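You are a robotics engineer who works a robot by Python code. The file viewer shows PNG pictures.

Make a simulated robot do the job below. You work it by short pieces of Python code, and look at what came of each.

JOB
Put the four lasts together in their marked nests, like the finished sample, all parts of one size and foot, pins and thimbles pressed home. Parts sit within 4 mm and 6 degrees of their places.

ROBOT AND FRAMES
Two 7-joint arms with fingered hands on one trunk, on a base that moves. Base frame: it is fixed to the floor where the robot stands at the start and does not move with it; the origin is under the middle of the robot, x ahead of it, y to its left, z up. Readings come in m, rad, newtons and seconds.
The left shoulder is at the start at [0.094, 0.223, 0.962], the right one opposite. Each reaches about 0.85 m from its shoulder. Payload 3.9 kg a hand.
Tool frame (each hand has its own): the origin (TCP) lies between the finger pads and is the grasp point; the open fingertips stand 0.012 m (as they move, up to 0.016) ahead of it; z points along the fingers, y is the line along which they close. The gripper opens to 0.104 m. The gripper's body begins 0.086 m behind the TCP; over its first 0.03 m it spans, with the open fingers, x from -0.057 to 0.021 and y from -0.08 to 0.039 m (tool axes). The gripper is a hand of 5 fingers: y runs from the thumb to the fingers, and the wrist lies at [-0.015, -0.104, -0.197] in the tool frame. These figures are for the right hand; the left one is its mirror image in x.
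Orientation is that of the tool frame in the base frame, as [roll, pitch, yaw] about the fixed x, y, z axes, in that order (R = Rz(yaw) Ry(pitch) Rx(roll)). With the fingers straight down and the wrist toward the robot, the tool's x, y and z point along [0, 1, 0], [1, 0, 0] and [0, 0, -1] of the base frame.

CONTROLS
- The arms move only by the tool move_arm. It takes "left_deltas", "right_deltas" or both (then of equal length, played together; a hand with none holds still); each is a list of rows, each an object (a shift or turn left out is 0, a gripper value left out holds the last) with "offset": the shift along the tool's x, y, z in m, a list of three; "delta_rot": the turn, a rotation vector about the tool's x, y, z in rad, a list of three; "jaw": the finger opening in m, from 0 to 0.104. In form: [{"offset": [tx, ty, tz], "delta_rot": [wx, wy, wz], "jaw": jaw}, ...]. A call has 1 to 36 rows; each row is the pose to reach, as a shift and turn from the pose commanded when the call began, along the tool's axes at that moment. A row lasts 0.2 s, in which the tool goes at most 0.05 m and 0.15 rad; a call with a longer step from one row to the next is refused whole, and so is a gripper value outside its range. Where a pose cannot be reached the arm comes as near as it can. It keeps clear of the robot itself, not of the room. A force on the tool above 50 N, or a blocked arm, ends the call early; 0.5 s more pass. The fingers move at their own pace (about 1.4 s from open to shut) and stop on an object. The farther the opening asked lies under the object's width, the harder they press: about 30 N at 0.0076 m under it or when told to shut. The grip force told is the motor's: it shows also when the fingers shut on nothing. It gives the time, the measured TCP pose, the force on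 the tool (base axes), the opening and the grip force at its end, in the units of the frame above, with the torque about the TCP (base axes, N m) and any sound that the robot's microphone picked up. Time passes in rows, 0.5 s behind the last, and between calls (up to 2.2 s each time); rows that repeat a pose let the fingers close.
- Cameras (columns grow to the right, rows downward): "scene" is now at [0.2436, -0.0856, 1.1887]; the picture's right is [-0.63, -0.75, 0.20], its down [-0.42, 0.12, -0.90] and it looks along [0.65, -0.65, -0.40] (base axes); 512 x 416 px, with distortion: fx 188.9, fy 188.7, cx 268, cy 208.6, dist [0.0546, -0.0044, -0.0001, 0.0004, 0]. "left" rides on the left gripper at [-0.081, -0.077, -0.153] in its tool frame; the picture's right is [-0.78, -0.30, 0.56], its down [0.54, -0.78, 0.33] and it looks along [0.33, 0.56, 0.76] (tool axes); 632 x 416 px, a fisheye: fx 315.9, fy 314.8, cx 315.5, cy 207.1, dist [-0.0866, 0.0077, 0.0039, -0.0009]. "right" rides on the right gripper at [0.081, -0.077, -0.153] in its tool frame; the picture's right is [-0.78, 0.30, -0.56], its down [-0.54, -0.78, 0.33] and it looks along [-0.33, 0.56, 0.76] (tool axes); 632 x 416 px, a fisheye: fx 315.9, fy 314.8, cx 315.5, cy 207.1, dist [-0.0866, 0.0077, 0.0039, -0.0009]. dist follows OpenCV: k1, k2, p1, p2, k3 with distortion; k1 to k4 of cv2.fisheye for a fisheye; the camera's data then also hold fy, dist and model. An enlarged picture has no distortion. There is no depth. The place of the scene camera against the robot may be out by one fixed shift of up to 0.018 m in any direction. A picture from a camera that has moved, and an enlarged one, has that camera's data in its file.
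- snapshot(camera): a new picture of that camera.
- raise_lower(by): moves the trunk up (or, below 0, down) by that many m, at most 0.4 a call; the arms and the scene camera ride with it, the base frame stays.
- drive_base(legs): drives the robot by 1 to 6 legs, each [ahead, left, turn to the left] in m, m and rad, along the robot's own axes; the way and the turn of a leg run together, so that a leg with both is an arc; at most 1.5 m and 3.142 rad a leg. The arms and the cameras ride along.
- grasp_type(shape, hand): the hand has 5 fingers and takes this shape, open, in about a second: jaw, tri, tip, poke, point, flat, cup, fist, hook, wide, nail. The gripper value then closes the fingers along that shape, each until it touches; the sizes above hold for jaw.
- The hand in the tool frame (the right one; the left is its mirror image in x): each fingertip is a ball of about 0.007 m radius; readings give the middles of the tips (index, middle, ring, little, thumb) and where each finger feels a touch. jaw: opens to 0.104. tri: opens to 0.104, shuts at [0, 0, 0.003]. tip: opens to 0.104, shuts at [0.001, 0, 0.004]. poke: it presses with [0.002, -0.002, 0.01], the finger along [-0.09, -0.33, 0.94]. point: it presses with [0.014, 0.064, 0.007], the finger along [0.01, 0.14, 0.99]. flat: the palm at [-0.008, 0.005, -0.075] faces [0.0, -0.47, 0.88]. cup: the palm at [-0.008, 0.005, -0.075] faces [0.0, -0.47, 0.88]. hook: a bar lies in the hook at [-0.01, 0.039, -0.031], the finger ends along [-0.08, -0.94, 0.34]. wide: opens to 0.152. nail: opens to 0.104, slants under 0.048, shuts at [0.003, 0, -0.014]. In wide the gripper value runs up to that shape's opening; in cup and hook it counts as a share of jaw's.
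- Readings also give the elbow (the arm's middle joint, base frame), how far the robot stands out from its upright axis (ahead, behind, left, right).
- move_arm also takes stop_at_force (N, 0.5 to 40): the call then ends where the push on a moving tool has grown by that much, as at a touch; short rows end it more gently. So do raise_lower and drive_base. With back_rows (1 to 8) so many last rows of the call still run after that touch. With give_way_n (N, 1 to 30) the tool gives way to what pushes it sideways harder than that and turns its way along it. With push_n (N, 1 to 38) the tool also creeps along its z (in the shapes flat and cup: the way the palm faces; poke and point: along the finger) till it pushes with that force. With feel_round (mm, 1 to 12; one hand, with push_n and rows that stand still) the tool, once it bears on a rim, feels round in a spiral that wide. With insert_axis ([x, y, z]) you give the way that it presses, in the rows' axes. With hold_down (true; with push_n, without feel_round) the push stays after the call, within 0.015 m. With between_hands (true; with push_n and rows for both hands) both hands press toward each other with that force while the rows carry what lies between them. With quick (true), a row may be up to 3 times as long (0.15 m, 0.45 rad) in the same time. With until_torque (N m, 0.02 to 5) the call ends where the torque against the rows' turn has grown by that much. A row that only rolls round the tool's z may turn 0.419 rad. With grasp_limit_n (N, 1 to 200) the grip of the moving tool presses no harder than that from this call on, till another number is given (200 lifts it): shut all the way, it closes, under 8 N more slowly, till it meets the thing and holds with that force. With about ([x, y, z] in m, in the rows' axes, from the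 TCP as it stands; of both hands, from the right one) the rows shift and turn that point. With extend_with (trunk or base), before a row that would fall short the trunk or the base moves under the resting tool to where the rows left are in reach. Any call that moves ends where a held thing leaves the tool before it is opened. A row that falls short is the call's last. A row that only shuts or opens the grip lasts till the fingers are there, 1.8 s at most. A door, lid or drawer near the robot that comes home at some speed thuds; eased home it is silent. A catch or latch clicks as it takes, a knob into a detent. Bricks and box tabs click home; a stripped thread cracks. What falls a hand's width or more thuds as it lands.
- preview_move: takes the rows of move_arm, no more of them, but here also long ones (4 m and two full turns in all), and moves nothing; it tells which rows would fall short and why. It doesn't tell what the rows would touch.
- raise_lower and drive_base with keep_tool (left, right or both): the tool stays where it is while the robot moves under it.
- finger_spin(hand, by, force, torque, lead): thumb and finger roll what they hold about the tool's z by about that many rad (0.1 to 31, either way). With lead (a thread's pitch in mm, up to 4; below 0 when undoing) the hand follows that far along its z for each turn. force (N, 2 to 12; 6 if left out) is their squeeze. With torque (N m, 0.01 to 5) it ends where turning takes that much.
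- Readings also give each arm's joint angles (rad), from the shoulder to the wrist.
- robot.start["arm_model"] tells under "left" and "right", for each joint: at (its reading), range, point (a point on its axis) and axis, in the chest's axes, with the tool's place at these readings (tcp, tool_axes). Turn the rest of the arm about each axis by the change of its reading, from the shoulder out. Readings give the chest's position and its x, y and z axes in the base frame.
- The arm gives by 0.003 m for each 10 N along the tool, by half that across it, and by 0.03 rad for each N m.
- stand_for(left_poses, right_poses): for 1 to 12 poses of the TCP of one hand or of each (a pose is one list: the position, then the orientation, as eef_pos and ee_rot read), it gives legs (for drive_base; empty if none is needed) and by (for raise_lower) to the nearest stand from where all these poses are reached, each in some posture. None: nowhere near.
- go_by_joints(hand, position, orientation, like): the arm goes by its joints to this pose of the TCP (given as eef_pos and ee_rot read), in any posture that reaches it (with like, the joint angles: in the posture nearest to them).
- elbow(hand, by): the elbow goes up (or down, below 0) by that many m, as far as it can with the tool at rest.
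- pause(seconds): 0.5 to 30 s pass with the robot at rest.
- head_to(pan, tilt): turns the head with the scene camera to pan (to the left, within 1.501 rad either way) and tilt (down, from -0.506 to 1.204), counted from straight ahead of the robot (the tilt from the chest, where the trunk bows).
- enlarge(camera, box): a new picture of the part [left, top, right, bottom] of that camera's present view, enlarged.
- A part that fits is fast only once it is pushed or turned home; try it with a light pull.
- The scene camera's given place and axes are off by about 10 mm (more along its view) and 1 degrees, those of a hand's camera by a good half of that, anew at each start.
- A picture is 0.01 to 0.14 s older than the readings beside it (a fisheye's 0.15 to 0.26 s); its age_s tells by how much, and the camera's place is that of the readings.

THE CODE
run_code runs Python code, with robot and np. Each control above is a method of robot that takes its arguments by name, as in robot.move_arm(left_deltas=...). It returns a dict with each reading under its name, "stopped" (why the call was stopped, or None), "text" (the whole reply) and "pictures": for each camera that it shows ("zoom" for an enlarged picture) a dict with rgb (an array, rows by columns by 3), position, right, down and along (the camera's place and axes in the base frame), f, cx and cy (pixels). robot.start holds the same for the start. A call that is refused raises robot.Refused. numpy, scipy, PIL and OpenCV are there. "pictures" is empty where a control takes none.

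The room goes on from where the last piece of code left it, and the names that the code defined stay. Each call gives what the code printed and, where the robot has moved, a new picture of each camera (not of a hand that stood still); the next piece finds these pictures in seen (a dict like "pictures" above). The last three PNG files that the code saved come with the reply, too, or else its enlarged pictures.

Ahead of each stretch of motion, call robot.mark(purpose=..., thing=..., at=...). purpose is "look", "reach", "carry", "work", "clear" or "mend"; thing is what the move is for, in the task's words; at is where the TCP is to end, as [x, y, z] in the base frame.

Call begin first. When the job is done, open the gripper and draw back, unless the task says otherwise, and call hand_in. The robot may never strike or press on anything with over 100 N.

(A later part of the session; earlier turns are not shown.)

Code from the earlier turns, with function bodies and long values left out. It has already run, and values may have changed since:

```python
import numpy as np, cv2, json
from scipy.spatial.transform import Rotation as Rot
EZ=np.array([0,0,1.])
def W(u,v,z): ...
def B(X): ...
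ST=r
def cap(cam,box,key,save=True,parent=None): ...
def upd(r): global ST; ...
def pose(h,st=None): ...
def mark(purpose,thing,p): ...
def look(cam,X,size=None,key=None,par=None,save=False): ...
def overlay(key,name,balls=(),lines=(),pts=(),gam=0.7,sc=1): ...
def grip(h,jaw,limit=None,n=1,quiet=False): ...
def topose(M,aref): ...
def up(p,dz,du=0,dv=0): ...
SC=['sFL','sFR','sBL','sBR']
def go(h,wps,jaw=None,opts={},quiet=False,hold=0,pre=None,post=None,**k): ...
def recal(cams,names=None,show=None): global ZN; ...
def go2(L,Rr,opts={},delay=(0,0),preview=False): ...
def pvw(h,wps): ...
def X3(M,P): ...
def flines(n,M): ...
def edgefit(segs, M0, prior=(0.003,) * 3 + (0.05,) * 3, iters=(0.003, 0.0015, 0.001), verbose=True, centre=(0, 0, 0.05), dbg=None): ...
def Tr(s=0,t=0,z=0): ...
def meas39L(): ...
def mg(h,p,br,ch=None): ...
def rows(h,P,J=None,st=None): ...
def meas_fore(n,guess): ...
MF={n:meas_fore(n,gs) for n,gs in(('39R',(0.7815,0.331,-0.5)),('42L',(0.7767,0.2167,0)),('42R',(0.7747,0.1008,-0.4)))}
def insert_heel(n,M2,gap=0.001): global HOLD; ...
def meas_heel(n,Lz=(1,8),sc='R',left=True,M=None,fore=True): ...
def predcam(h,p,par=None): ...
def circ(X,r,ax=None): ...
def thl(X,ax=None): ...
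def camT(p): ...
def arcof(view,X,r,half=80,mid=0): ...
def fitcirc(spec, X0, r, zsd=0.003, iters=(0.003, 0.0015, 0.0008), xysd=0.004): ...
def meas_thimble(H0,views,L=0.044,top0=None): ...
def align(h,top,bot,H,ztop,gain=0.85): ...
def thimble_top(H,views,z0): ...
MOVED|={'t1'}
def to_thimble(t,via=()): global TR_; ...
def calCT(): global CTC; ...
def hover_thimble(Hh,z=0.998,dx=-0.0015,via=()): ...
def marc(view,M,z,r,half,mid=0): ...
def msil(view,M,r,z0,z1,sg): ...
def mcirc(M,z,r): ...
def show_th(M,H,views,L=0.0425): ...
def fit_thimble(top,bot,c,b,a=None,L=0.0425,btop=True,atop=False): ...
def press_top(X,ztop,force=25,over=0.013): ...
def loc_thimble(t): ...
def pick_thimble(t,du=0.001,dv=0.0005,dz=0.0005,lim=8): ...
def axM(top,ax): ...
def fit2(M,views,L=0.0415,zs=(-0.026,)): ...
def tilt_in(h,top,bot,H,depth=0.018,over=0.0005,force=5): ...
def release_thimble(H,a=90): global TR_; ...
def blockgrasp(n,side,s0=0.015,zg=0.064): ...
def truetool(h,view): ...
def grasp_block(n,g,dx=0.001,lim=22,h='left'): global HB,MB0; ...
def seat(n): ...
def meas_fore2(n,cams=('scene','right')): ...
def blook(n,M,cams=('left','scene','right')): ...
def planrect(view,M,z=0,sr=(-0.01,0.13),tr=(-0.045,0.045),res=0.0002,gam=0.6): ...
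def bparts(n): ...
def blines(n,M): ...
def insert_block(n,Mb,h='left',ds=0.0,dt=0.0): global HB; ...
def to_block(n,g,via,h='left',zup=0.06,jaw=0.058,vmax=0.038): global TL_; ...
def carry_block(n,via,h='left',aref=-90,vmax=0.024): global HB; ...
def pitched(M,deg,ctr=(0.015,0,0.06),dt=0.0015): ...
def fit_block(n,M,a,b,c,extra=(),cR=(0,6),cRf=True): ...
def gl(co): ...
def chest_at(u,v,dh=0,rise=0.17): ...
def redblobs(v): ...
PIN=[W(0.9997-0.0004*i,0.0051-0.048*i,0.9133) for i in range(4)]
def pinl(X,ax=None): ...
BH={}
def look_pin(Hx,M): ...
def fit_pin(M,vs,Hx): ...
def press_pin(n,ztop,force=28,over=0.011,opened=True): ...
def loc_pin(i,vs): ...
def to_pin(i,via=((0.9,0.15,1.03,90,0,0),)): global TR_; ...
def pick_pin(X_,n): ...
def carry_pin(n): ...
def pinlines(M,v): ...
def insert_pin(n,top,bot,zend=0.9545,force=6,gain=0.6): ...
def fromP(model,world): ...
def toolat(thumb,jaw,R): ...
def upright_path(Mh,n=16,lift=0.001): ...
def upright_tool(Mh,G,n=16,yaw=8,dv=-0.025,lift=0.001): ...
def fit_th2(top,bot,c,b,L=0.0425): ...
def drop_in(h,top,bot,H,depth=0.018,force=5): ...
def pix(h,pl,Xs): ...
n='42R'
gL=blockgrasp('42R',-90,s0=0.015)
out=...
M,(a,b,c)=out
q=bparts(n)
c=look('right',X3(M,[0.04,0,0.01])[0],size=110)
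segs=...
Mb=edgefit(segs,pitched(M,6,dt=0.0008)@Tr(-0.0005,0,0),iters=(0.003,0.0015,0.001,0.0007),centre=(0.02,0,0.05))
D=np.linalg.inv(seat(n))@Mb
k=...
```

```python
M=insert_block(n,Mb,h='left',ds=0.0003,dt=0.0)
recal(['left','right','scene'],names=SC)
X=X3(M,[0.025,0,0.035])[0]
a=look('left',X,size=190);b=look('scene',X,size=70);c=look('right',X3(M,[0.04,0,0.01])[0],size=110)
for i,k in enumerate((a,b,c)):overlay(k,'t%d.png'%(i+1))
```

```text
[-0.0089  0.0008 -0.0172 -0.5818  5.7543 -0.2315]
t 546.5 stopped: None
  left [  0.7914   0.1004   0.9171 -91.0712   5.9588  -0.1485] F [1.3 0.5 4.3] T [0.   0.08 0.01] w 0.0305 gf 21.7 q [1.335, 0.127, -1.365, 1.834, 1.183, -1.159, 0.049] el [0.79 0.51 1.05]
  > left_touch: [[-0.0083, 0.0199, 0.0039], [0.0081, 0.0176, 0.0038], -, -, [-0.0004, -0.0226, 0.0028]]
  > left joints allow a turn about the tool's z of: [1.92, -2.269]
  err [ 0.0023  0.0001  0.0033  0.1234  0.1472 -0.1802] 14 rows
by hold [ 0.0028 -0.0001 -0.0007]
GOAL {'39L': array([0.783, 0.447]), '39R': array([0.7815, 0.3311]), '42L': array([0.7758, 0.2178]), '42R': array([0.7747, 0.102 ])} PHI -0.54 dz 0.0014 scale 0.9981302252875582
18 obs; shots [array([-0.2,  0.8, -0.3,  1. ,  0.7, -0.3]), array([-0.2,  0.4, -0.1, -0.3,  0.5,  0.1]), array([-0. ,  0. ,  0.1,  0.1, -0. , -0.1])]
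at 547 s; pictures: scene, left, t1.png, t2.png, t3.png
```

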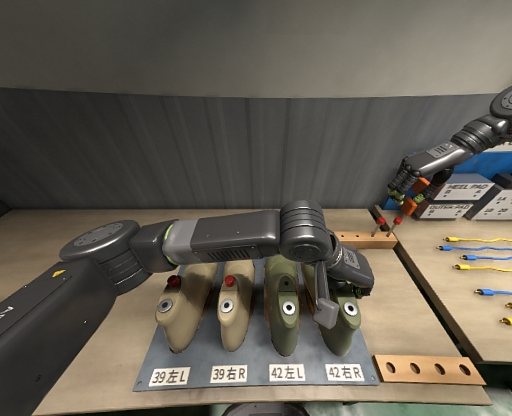

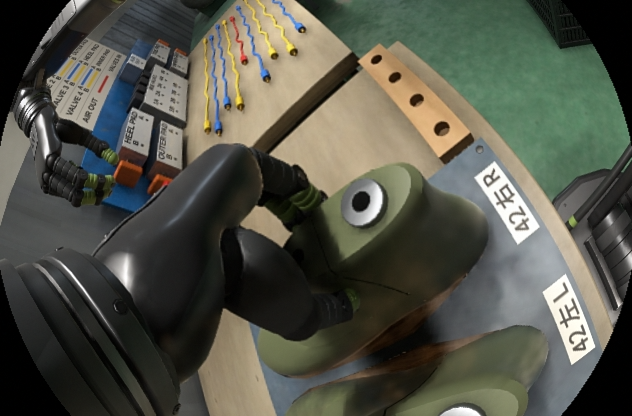

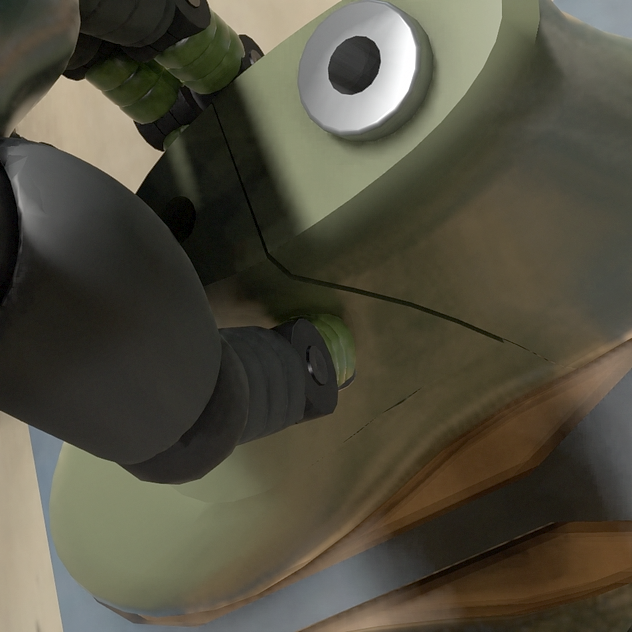

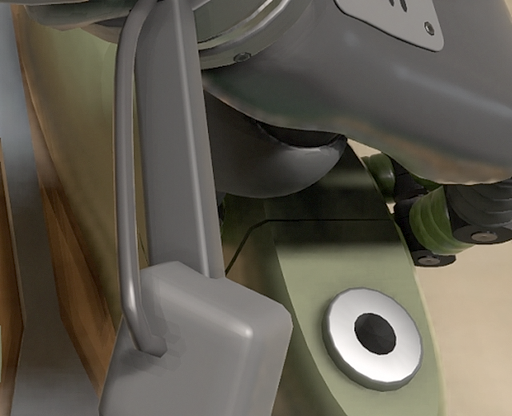

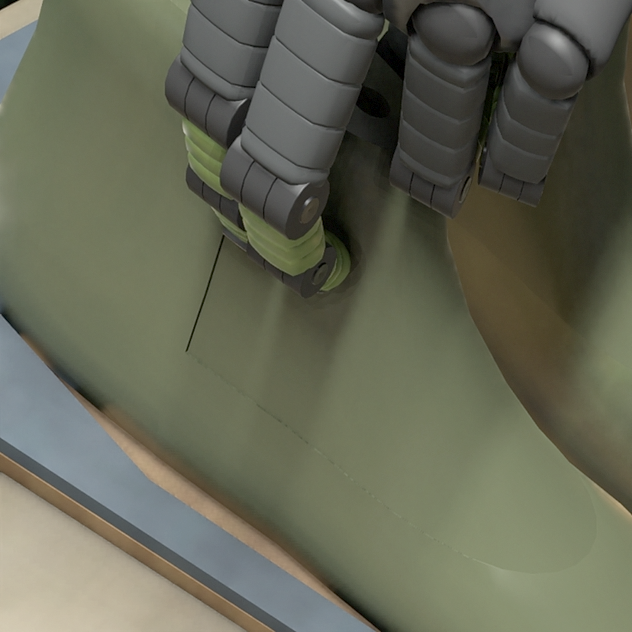

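```python
LV=(0.98,0.46,1.0,-72,-18,-12)
print(pix('left',LV,[W(0.79,0.216,0.944),W(0.79,0.216,1.0),W(0.79,0.1,0.944),W(0.79,0.1,1.0)]),mg('left',LV,-1))
mark('clear','instep block 42R',LV)
grip('left',0.056,quiet=True)
i=2;X_=B(PIN[i])+[0.001,0,0];mark('reach','pin',X_+[0,0,0.004])
upd(robot.grasp_type(shape='tip',hand='right'));print(ST['right_grip_width'])
p=pose('left')
Ls=dict(wps=[up(p,0.075,0.008),(0.90,0.25,1.02,-84,-6,-4),LV],vmax=0.036,rad=0.03,ramp=3)
Rs=dict(wps=[(X_[0],X_[1],0.985,90,0,0),(X_[0],X_[1],0.943,90,0,0)],vmax=0.012,rad=0.02,ramp=3,jaw=0.032,jaw_span=(0.0,0.6))
go2(Ls,Rs,preview=True)
r=go2(Ls,Rs)
recal(['right','scene','left'],names=SC)
c=look('right',PIN[i]+0.005*EZ,size=120);b=look('scene',PIN[i],size=40);TR_=truetool('right',c);print(topose(TR_,90))
X_=loc_pin(i,[c,b])
```

```text
([(499, 93), (497, 55), (473, 58), (469, 27)], array([0.92, 0.55, 1.15])) 0.64@1.10
0.099
18 every row is in reach
left fingertips at the last pose, as now bent (base frame): [[0.981, -0.43, 1.003], [0.996, -0.439, 0.998], [1.049, -0.407, 1.04], [1.061, -0.411, 1.042], [1.019, -0.372, 0.987]]
right fingertips at the last pose, as now bent (base frame): [[0.659, -0.75, 0.939], [0.621, -0.8, 0.985], [0.63, -0.814, 0.997], [0.637, -0.823, 1.004], [0.575, -0.83, 0.941]]
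t 554.2 stopped: None
  left [  0.9814   0.4604   0.9961 -72.2208 -18.0482 -11.6077] F [-0.4  0.2 -0.2] T [-0.04  0.01  0.01] w 0.057 gf 0.1 q [1.276, 0.745, -0.859, 1.23, 1.958, -1.499, -0.67] el [0.72 0.7  1.07]
  right [ 0.9991 -0.0875  0.9435 89.9262 -0.0573  0.0913] F [ 0.1 -0.1 -0.7] T [0.01 0.02 0.  ] w 0.0311 gf 0.0 q [1.372, 0.749, -0.944, 0.873, 1.782, -1.728, -1.445] el [ 0.71 -0.17  1.09]
  > left joints allow a turn about the tool's z of: [0.873, -3.491]
  > right joints allow a turn about the tool's z of: [4.363, -0.524]
  err left [ 0.0014  0.0004 -0.0039 -0.2208 -0.0482  0.3923]
  err right [-0.0008  0.0034  0.0005 -0.0738 -0.0573  0.0913]
GOAL {'39L': array([0.783, 0.447]), '39R': array([0.7815, 0.3311]), '42L': array([0.7758, 0.2178]), '42R': array([0.7747, 0.102 ])} PHI -0.53 dz 0.0015 scale 0.9980538425293753
13 obs; shots [array([-1.5, -0.7,  0.2,  0.4, -0.7,  0.5]), array([-0. , -0. ,  0.1,  0.1, -0.1, -0. ]), array([ 1.1,  0.3,  1.1,  0.2,  0.3, -0.7])]
[ 0.9986 -0.0887  0.9434 89.8549 -0.0171  0.1537]
pin [ 1.     -0.0913  0.914 ]
at 554 s; pictures: scene, right, left, t1.png, t2.png
```

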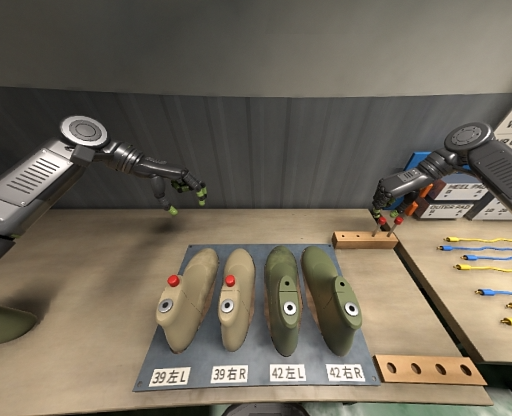

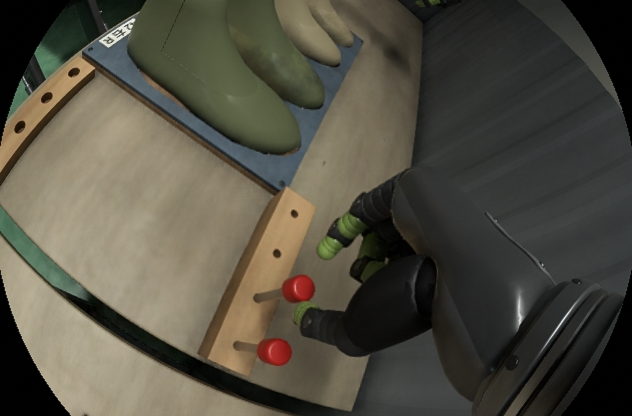

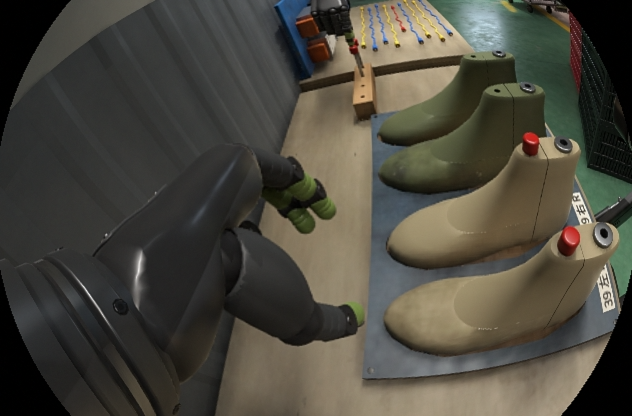

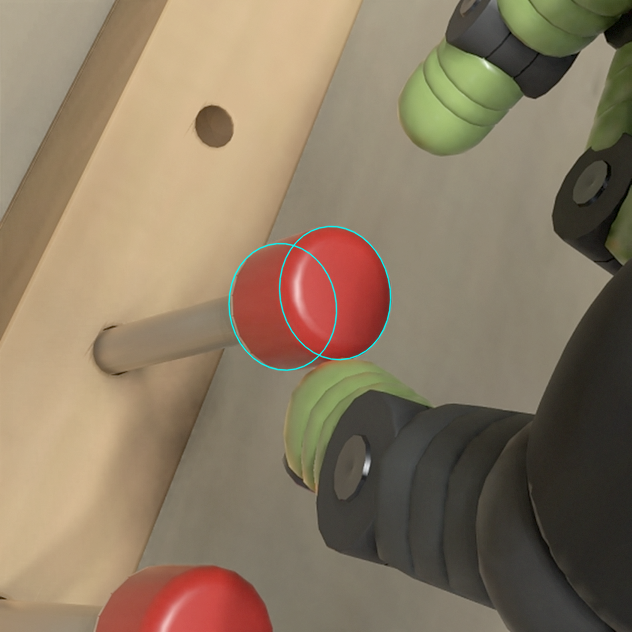

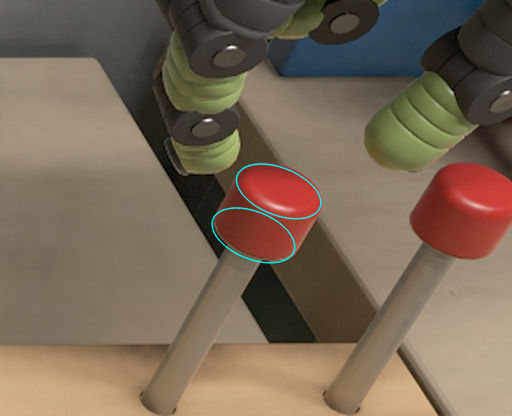

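```python
Xpin=X_.copy()
print(BH.keys(),{k:B(v).round(4) for k,v in BH.items()})
j=1
for n in('42L','42R'):
    H0=X3(seat(n),bparts(n)['hc'])[0];print(n,B(H0))
    b=look('scene',H0,size=36);a=look('left',H0,size=40)
    H=fitcirc([(b,179,0),(a,179,0)],H0,0.0046,zsd=0.0005)
    print('  ->',B(H));BH[n]=H
    overlay(b,'t%d.png'%j,lines=[circ(H,0.0046)]);j+=1
    if n=='42R':overlay(a,'t3.png',lines=[circ(H,0.0046)])
```

```text
dict_keys(['39R', '39L']) {'39R': array([0.7956, 0.3316, 0.9434]), '39L': array([0.7997, 0.4448, 0.9433])}
42L [0.7926 0.2164 0.9433]
  -> [0.7927 0.2162 0.9437]
42R [0.7892 0.1021 0.9431]
  -> [0.7899 0.1028 0.9436]
at 554 s; pictures: t1.png, t2.png, t3.png
```

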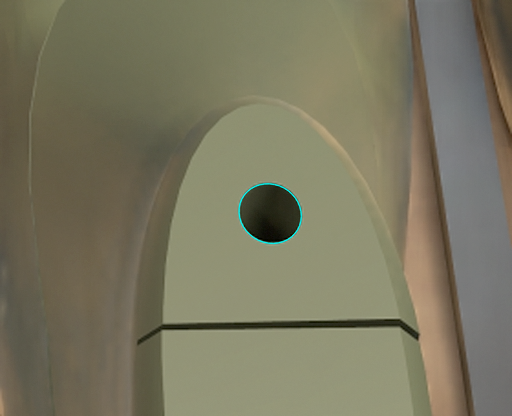

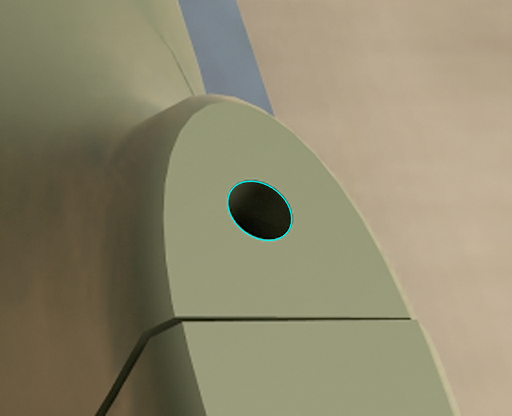

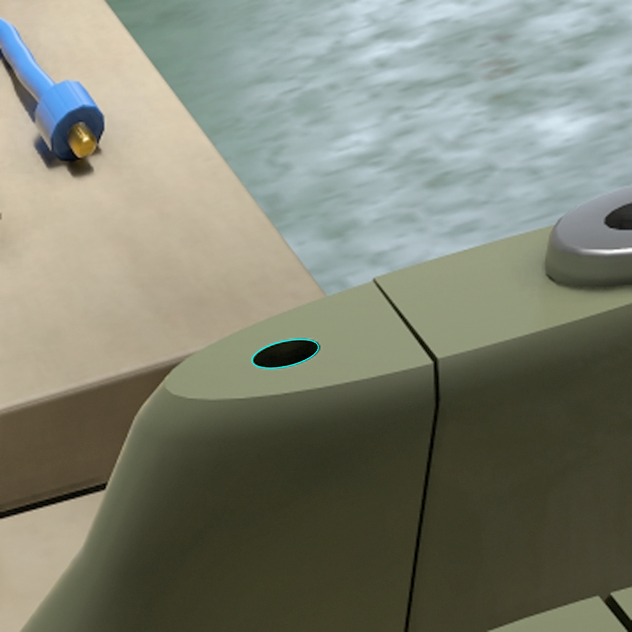

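```python
def pick_pin(X_,n,lim=11):
    tt=topose(TR_,90);d=X_+[0.0005,0.0007,0.0042]-tt[:3];print(d)
    go('right',[pose('right')+np.r_[d,0,0,0]],vmax=0.009,quiet=True)
    r=grip('right',0.0,limit=lim,quiet=True);print(r['right_grip_width'],r['right_gripper_force'],r['right_touch'])
    p=pose('right');Hb=B(BH[n]);mark('carry','pin for last '+n,(Hb[0],Hb[1],1.066))
    r=go('right',[up(p,0.05)],vmax=0.008,soft=False,ramp=4,quiet=True);print(r['stopped'],r['right_grip_width'],r['right_gripper_force'],r['right_touch'])
    return not r['stopped'] and r['right_grip_width']>0.008
n='42L'
if pick_pin(Xpin,n):
    out=carry_pin(n)
```

```text
[ 0.0019 -0.0019 -0.0252]
0.0159 10.8 [[0.0, 0.0082, 0.0037], None, None, None, [0.0011, -0.0099, 0.0028]]
None 0.0158 11.2 [[-0.0007, 0.0079, 0.004], None, None, None, [0.0007, -0.0098, 0.003]]
every row is in reach
t 564.8 stopped: None
  right [ 0.7917  0.215   1.0662 90.3273  0.3438  0.2058] F [-0.3 -0.4 -0.2] T [ 0.01 -0.01 -0.05] w 0.0158 gf 11.1 q [1.497, 0.642, -0.984, 2.049, 1.827, -1.435, -0.159] el [ 0.74 -0.14  1.12]
  > right_touch: [[0.0002, 0.0082, 0.0043], -, -, -, [0.0015, -0.0102, 0.003]]
  > right joints allow a turn about the tool's z of: [3.665, -2.793]
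  err [-0.001  -0.0022  0.0002  0.3273  0.3438  0.2058] 22 rows
GOAL {'39L': array([0.7829, 0.447 ]), '39R': array([0.7815, 0.3311]), '42L': array([0.7758, 0.2178]), '42R': array([0.7747, 0.102 ])} PHI -0.53 dz 0.0015 scale 0.9980898753447381
27 obs; shots [array([ 0.3, -0. , -0.2,  0.2, -1.1, -0.7]), array([ 2.5, -1.8,  0.7,  6.9,  5.3, -0.6]), array([ 0. , -0. ,  0.2,  0.1,  0. ,  0. ])]
fit [ 0.7902  0.2136  1.0633 47.0033  0.3329  1.0617] sd [0.0001 0.0001 0.0005 0.0038 0.0043 0.0001]
   res [('v1577', 51, 0.22), ('v1577', 51, 0.34), ('v1578', 51, -0.02), ('v1578', 51, -0.16), ('v1578', 10, -0.04), ('v1579', 34, 0.19), ('v1579', 34, 0.23)]
top [0.7902 0.2136 1.0633] tip [0.7884 0.2126 0.9553] tip-hole [-0.0043 -0.0036  0.0116] axis [0.0169 0.0096 0.9998]
at 565 s; pictures: scene, right, t1.png, t2.png, t3.png
```

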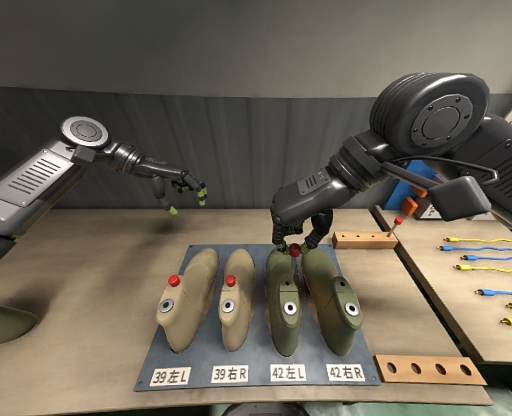

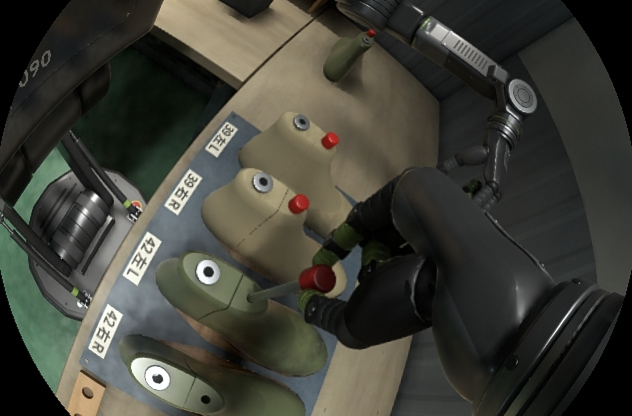

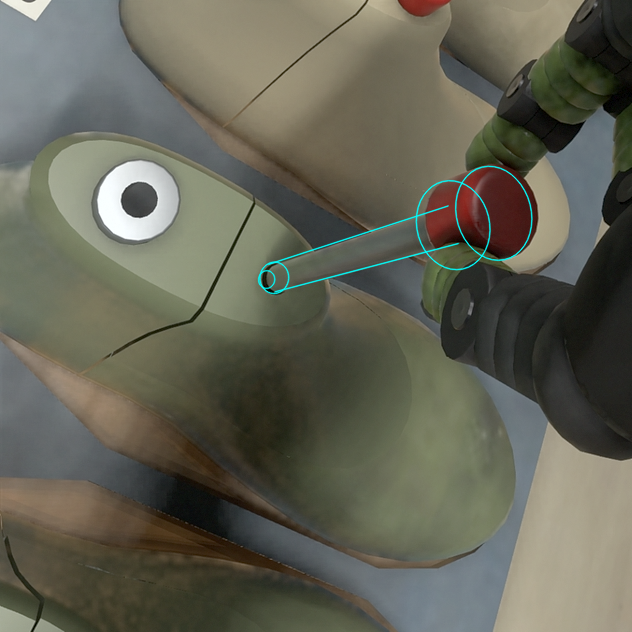

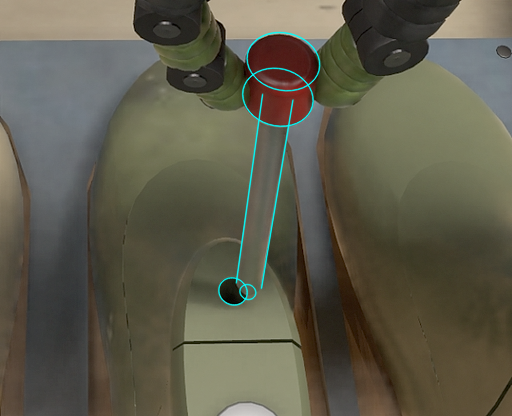

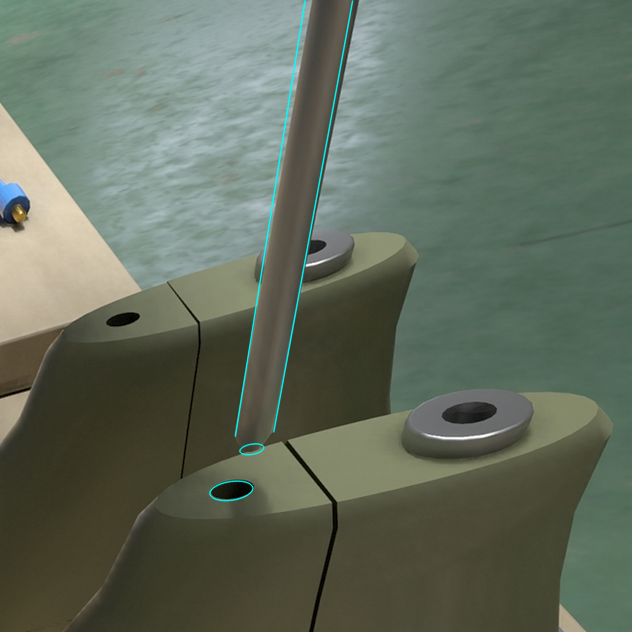

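```python
Mp,top,bot=out
zc=insert_pin(n,top,bot)
```

```text
[ 0.0032  0.003  -0.0005  0.0003 -0.5824 -0.3263]
t 569.0 stopped: stopped in row 19 (right hand): the force on the tool changed by as much as was asked; the commanded pose now lies on the row's line, as far along as the tool got
  right [ 0.793   0.2182  1.011  90.3846 -0.1719 -0.1485] F [-0.4 -0.  -4.7] T [ 0.01 -0.02  0.02] w 0.0154 gf 10.9 q [1.374, 0.67, -1.035, 2.1, 1.707, -1.356, -0.202] el [ 0.73 -0.15  1.08]
  > right_touch: [[0.0002, 0.0081, 0.0043], -, -, -, [0.0, -0.0095, 0.0026]]
  > right joints allow a turn about the tool's z of: [3.665, -2.967]
  > stopped in row 19 (right hand): the force on the tool changed by as much as was asked; the commanded pose now lies on the row's line, as far along as the tool got
head centre z about 1.0080710153671995
at 569 s; pictures: scene, right, t1.png, t2.png, t3.png
```

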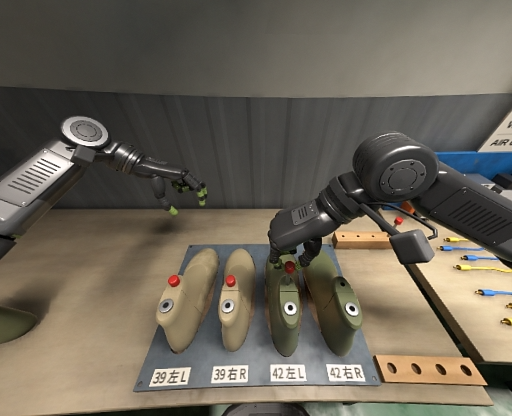

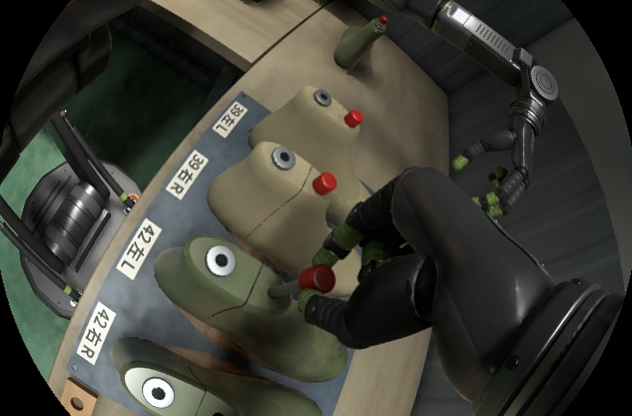

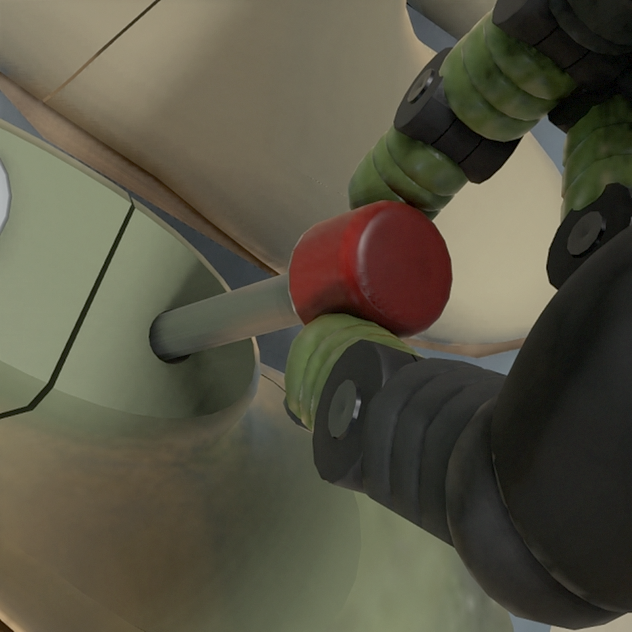

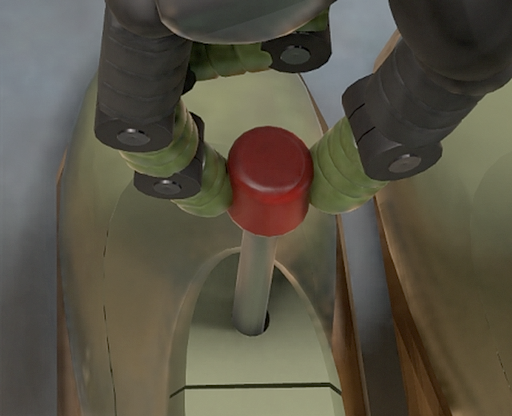

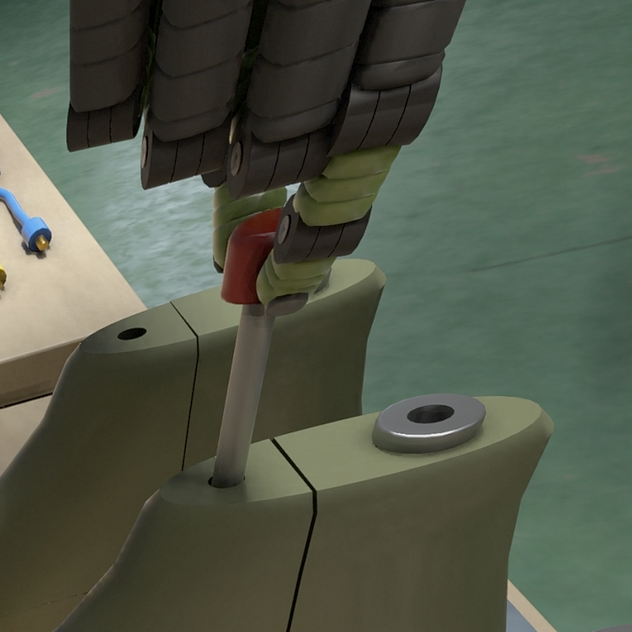

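```python
recal(['right'],names=SC)
r=press_pin(n,zc+0.009,opened=False,force=24)
```

```text
GOAL {'39L': array([0.7829, 0.447 ]), '39R': array([0.7815, 0.3311]), '42L': array([0.7757, 0.2178]), '42R': array([0.7747, 0.102 ])} PHI -0.52 dz 0.0016 scale 0.998138721995944
19 obs; shots [array([ 2.4, -2.9,  0.3,  7.1,  7.8,  0.1])]
None [[ 0.001   0.0046  0.0044]
 [ 0.0007 -0.008   0.003 ]]
t 577.5 stopped: None
  right [ 0.7907  0.2182  0.9709 90.27   -0.4011 -0.5496] F [-1.  -0.7 13.3] T [-0.01 -0.03  0.  ] w 0.0001 gf 8.2 q [1.278, 0.695, -1.068, 2.131, 1.62, -1.299, -0.239] el [ 0.72 -0.16  1.06]
  > right_touch: [-, -, -, -, [0.0001, -0.0048, 0.0071]]
  > right joints allow a turn about the tool's z of: [2.793, -3.142]
  > heard: snap
went 0.06359999999999999 of 0.05967101536719921
at 578 s; pictures: scene, right, t1.png, t2.png, t3.png
```

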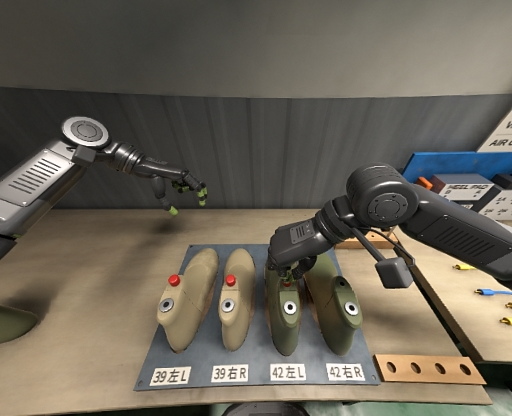

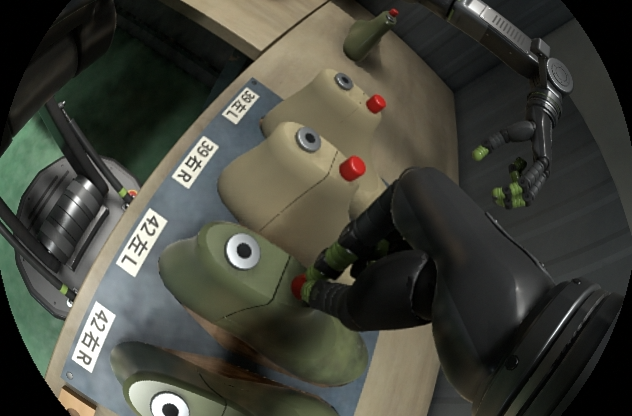

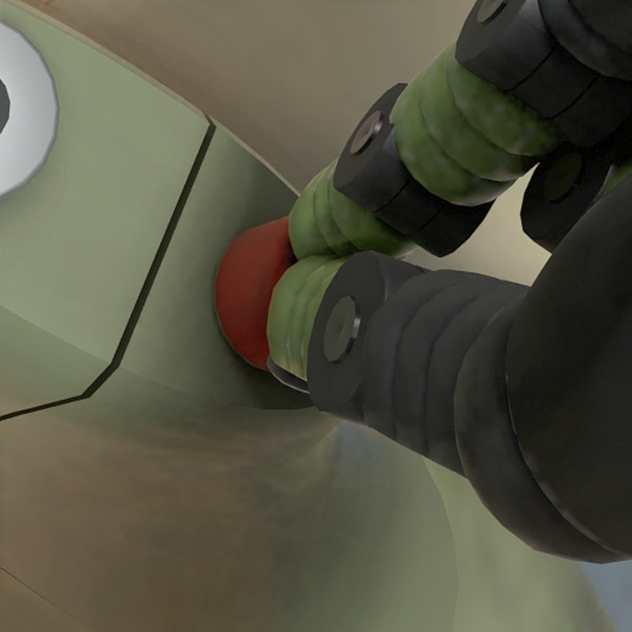

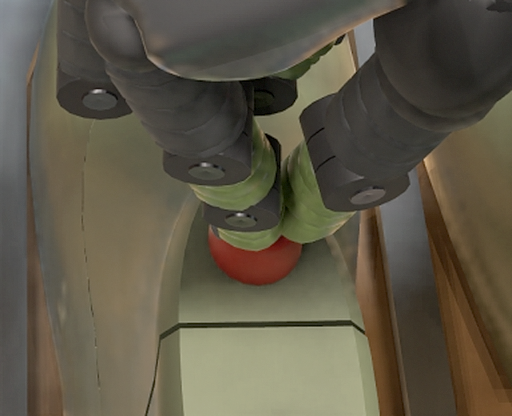

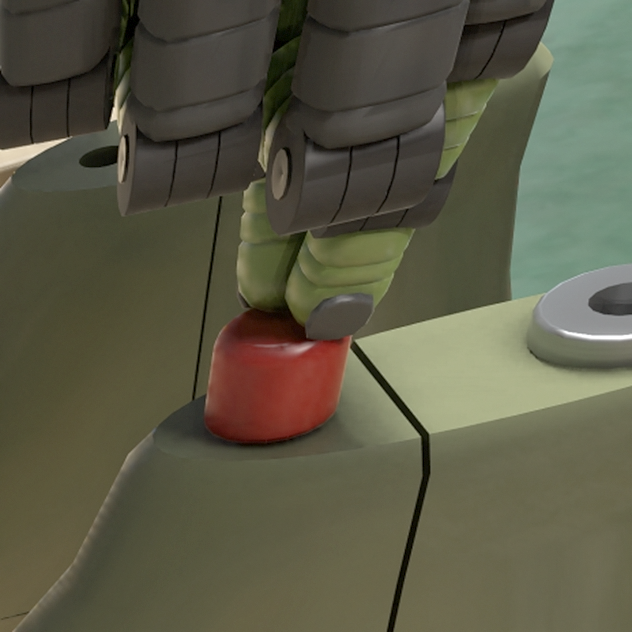

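```python
i=3;p=pose('right');X_=B(PIN[i])+[0.001,0,0];mark('reach','pin',X_+[0,0,0.004])
wps=[up(p,0.045),(0.89,0.08,1.03,90,0,0),(X_[0],X_[1],0.995,90,0,0),(X_[0],X_[1],0.948,90,0,0)]
if pvw('right',wps+[(X_[0],X_[1],0.917,90,0,0)]):
    go('right',wps,jaw=0.032,jaw_span=(0.2,0.7),vmax=0.038,rad=0.03,ramp=3,hold=1)
    recal(['right','scene'],names=SC)
    c=look('right',PIN[i]+0.005*EZ,size=120);b=look('scene',PIN[i],size=40);TR_=truetool('right',c);print(topose(TR_,90))
    Xpin=loc_pin(i,[c,b])
```

```text
every row is in reach
t 582.0 stopped: None
  right [ 1.     -0.1395  0.9454 89.8689  0.      0.3777] F [ 0.1  0.3 -0.6] T [-0.03 -0.    0.02] w 0.0303 gf 0.0 q [1.431, 0.728, -0.941, 0.642, 1.728, -1.81, -1.627] el [ 0.72 -0.17  1.1 ]
  > right joints allow a turn about the tool's z of: [4.189, -0.175]
  err [ 0.0005 -0.0006 -0.0026 -0.1311  0.      0.3777] 18 rows
GOAL {'39L': array([0.7829, 0.447 ]), '39R': array([0.7815, 0.3311]), '42L': array([0.7757, 0.2178]), '42R': array([0.7747, 0.102 ])} PHI -0.52 dz 0.0016 scale 0.9980767893894588
9 obs; shots [array([-0.9, -0.8,  0.1,  0.7,  0.2, -1.4]), array([-0. , -0. ,  0.1,  0.2,  0. ,  0. ])]
[ 0.9985 -0.1405  0.9453 89.8468  0.0169  0.3297]
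pin [ 0.9996 -0.1394  0.9143]
at 582 s; pictures: scene, right, t1.png, t2.png
```

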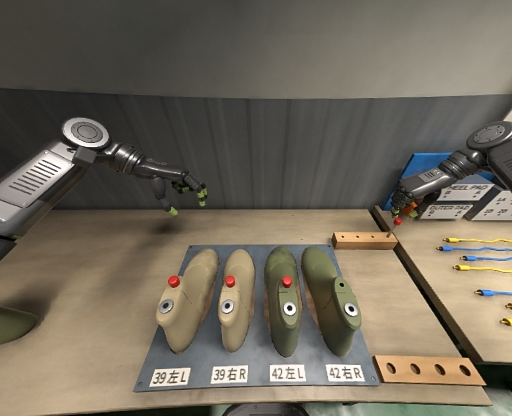

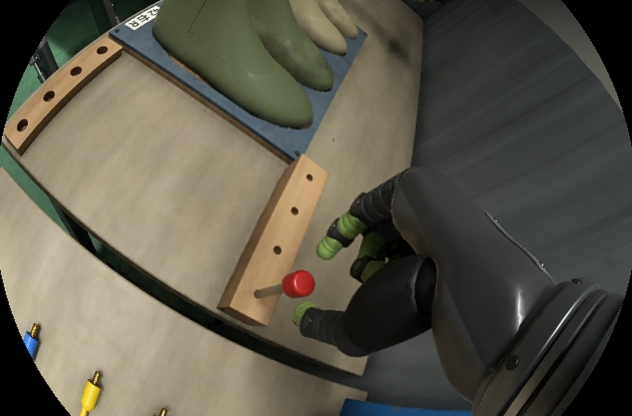

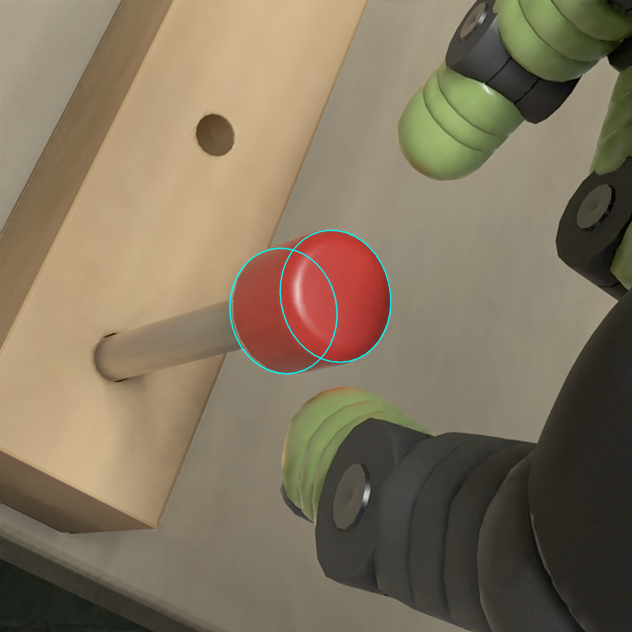

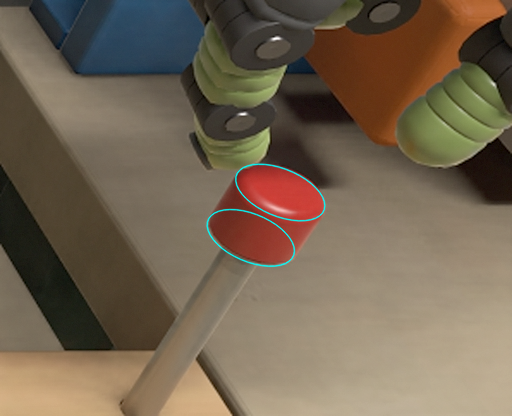

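```python
n='42R'
if pick_pin(Xpin,n):
    out=carry_pin(n)
```

```text
[ 0.0016  0.0018 -0.0267]
0.0122 10.9 [[0.0006, 0.0087, 0.0034], None, None, None, [-0.0009, -0.0095, 0.0034]]
None 0.0126 11.2 [[0.0013, 0.0089, 0.0036], None, None, None, [0.0005, -0.0098, 0.0034]]
every row is in reach
t 592.3 stopped: None
  right [ 0.7889  0.1047  1.0651 89.9262 -0.1146  0.3204] F [ 0.2 -0.3 -0.4] T [-0.02  0.01  0.01] w 0.0136 gf 5.1 q [1.433, 0.969, -0.887, 2.079, 2.005, -1.494, -0.412] el [ 0.66 -0.22  1.12]
  > right_touch: [[-0.0003, 0.0078, 0.0041], -, -, -, [0.0001, -0.0099, 0.0028]]
  > right joints allow a turn about the tool's z of: [3.84, -2.793]
  err [-0.001   0.0009 -0.0009 -0.0738 -0.1146  0.3204] 20 rows
GOAL {'39L': array([0.7829, 0.447 ]), '39R': array([0.7815, 0.3311]), '42L': array([0.7757, 0.2178]), '42R': array([0.7747, 0.102 ])} PHI -0.52 dz 0.0016 scale 0.9980683626768162
28 obs; shots [array([ 0.3,  0.9,  0.3, -0.5,  0.2, -1. ]), array([-0.5, -0.7,  0.5,  0.4, -1.9,  0.4]), array([-0. , -0.1,  0.1,  0.1, -0.1,  0. ])]
fit [ 0.7894  0.1042  1.0632 46.9887 -0.6149  2.113 ] sd [0.0001 0.0001 0.0004 0.0035 0.0037 0.0001]
   res [('v1622', 51, -0.04), ('v1622', 51, -0.05), ('v1623', 51, -0.11), ('v1623', 51, 0.15), ('v1623', 10, -0.04), ('v1624', 34, -0.16), ('v1624', 34, 0.08)]
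top [0.7894 0.1042 1.0632] tip [0.7876 0.1005 0.9552] tip-hole [-0.0023 -0.0023  0.0116] axis [0.0173 0.0343 0.9993]
at 592 s; pictures: scene, right, t1.png, t2.png, t3.png
```

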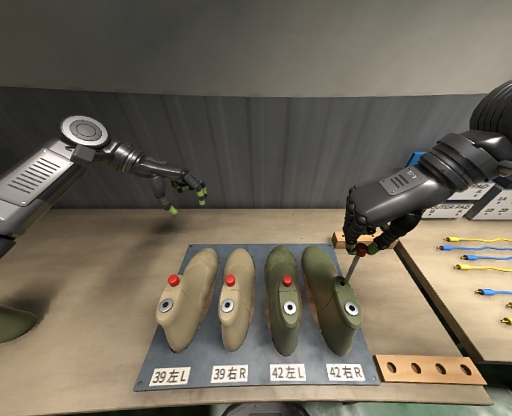

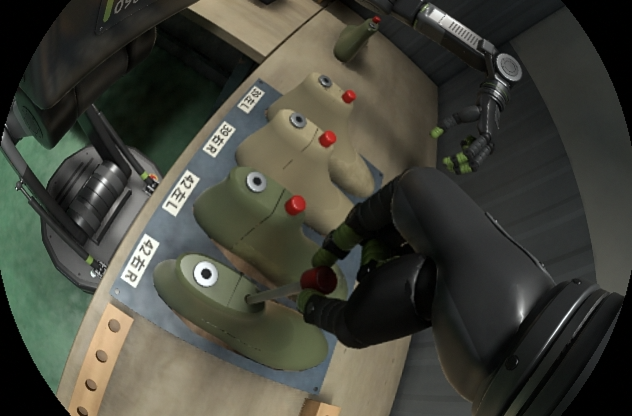

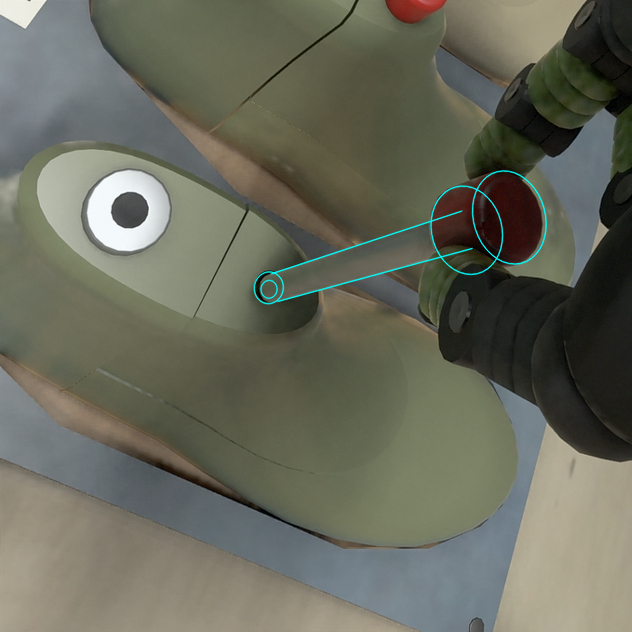

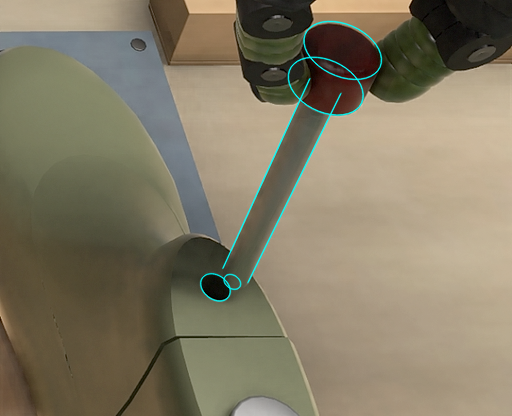

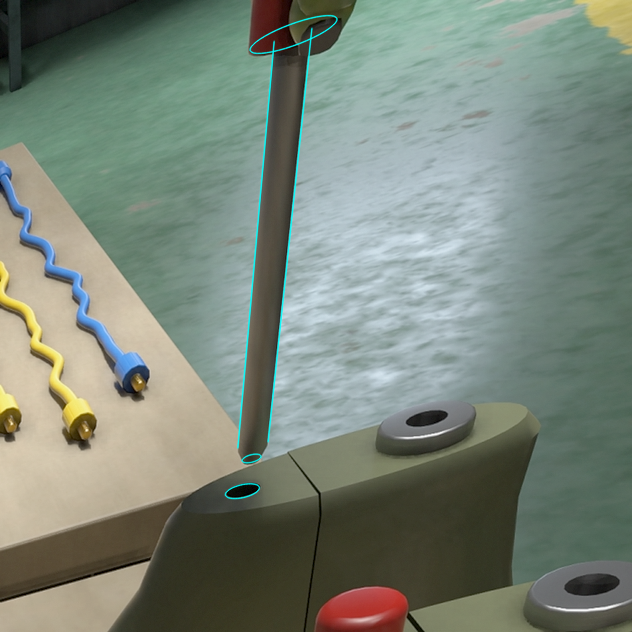

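```python
Mp,top,bot=out
vs=look_pin(BH[n],Mp);out2=fit_pin(Mp,vs,BH[n])
```

```text
fit [ 0.7894  0.1043  1.0633 46.9889 -0.658   2.1004] sd [0.0001 0.0001 0.0004 0.0035 0.0037 0.0001]
   res [('v1625', 51, -0.03), ('v1625', 51, -0.05), ('v1626', 51, -0.11), ('v1626', 51, 0.15), ('v1626', 10, -0.03), ('v1627', 34, -0.16), ('v1627', 34, 0.07)]
top [0.7894 0.1043 1.0633] tip [0.7876 0.1005 0.9554] tip-hole [-0.0023 -0.0023  0.0118] axis [0.0166 0.0346 0.9993]
at 592 s; pictures: t1.png, t2.png, t3.png
```

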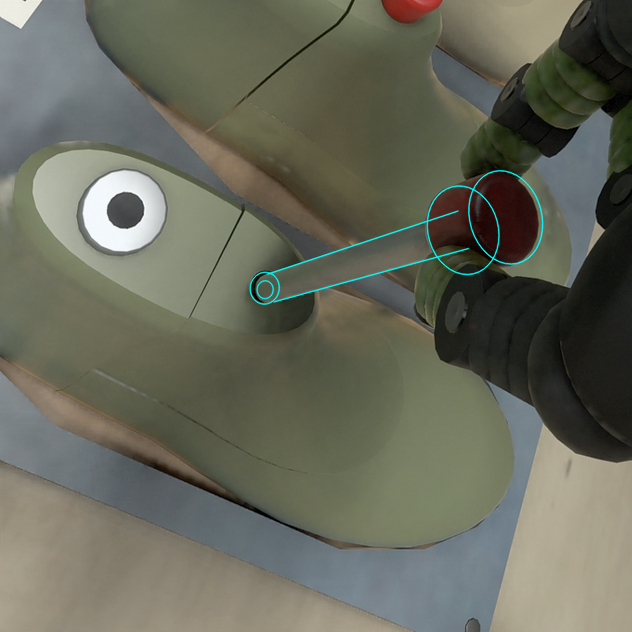

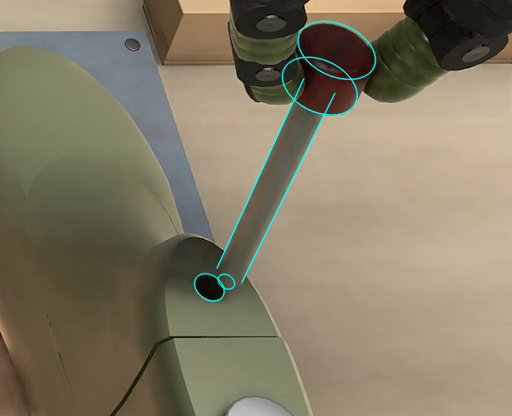

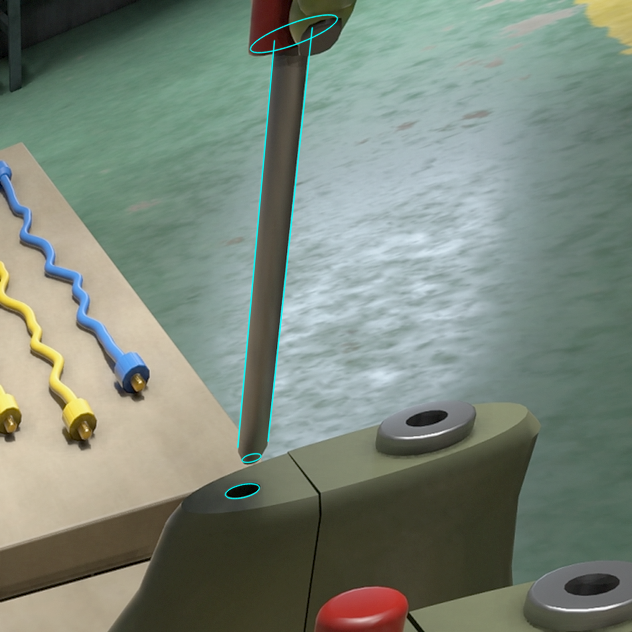

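```python
Mp,top,bot=out2
zc=insert_pin(n,top,bot)
```

```text
[ 0.0012  0.0001 -0.0005 -0.0083 -0.5691 -1.1913]
t 596.5 stopped: stopped in row 19 (right hand): the force on the tool changed by as much as was asked; the commanded pose now lies on the row's line, as far along as the tool got
  right [ 0.7908  0.104   1.0107 89.9262 -0.4584 -0.7788] F [ 0.1 -0.4 -5.1] T [0.03 0.03 0.04] w 0.0114 gf 9.0 q [1.279, 1.023, -0.908, 2.135, 1.916, -1.384, -0.494] el [ 0.64 -0.23  1.09]
  > right_touch: [[0.0, 0.0087, 0.004], -, -, -, [-0.0009, -0.0101, 0.0029]]
  > right joints allow a turn about the tool's z of: [1.047, -2.793]
  > stopped in row 19 (right hand): the force on the tool changed by as much as was asked; the commanded pose now lies on the row's line, as far along as the tool got
head centre z about 1.0088808152326865
at 597 s; pictures: scene, right, t1.png, t2.png, t3.png
```

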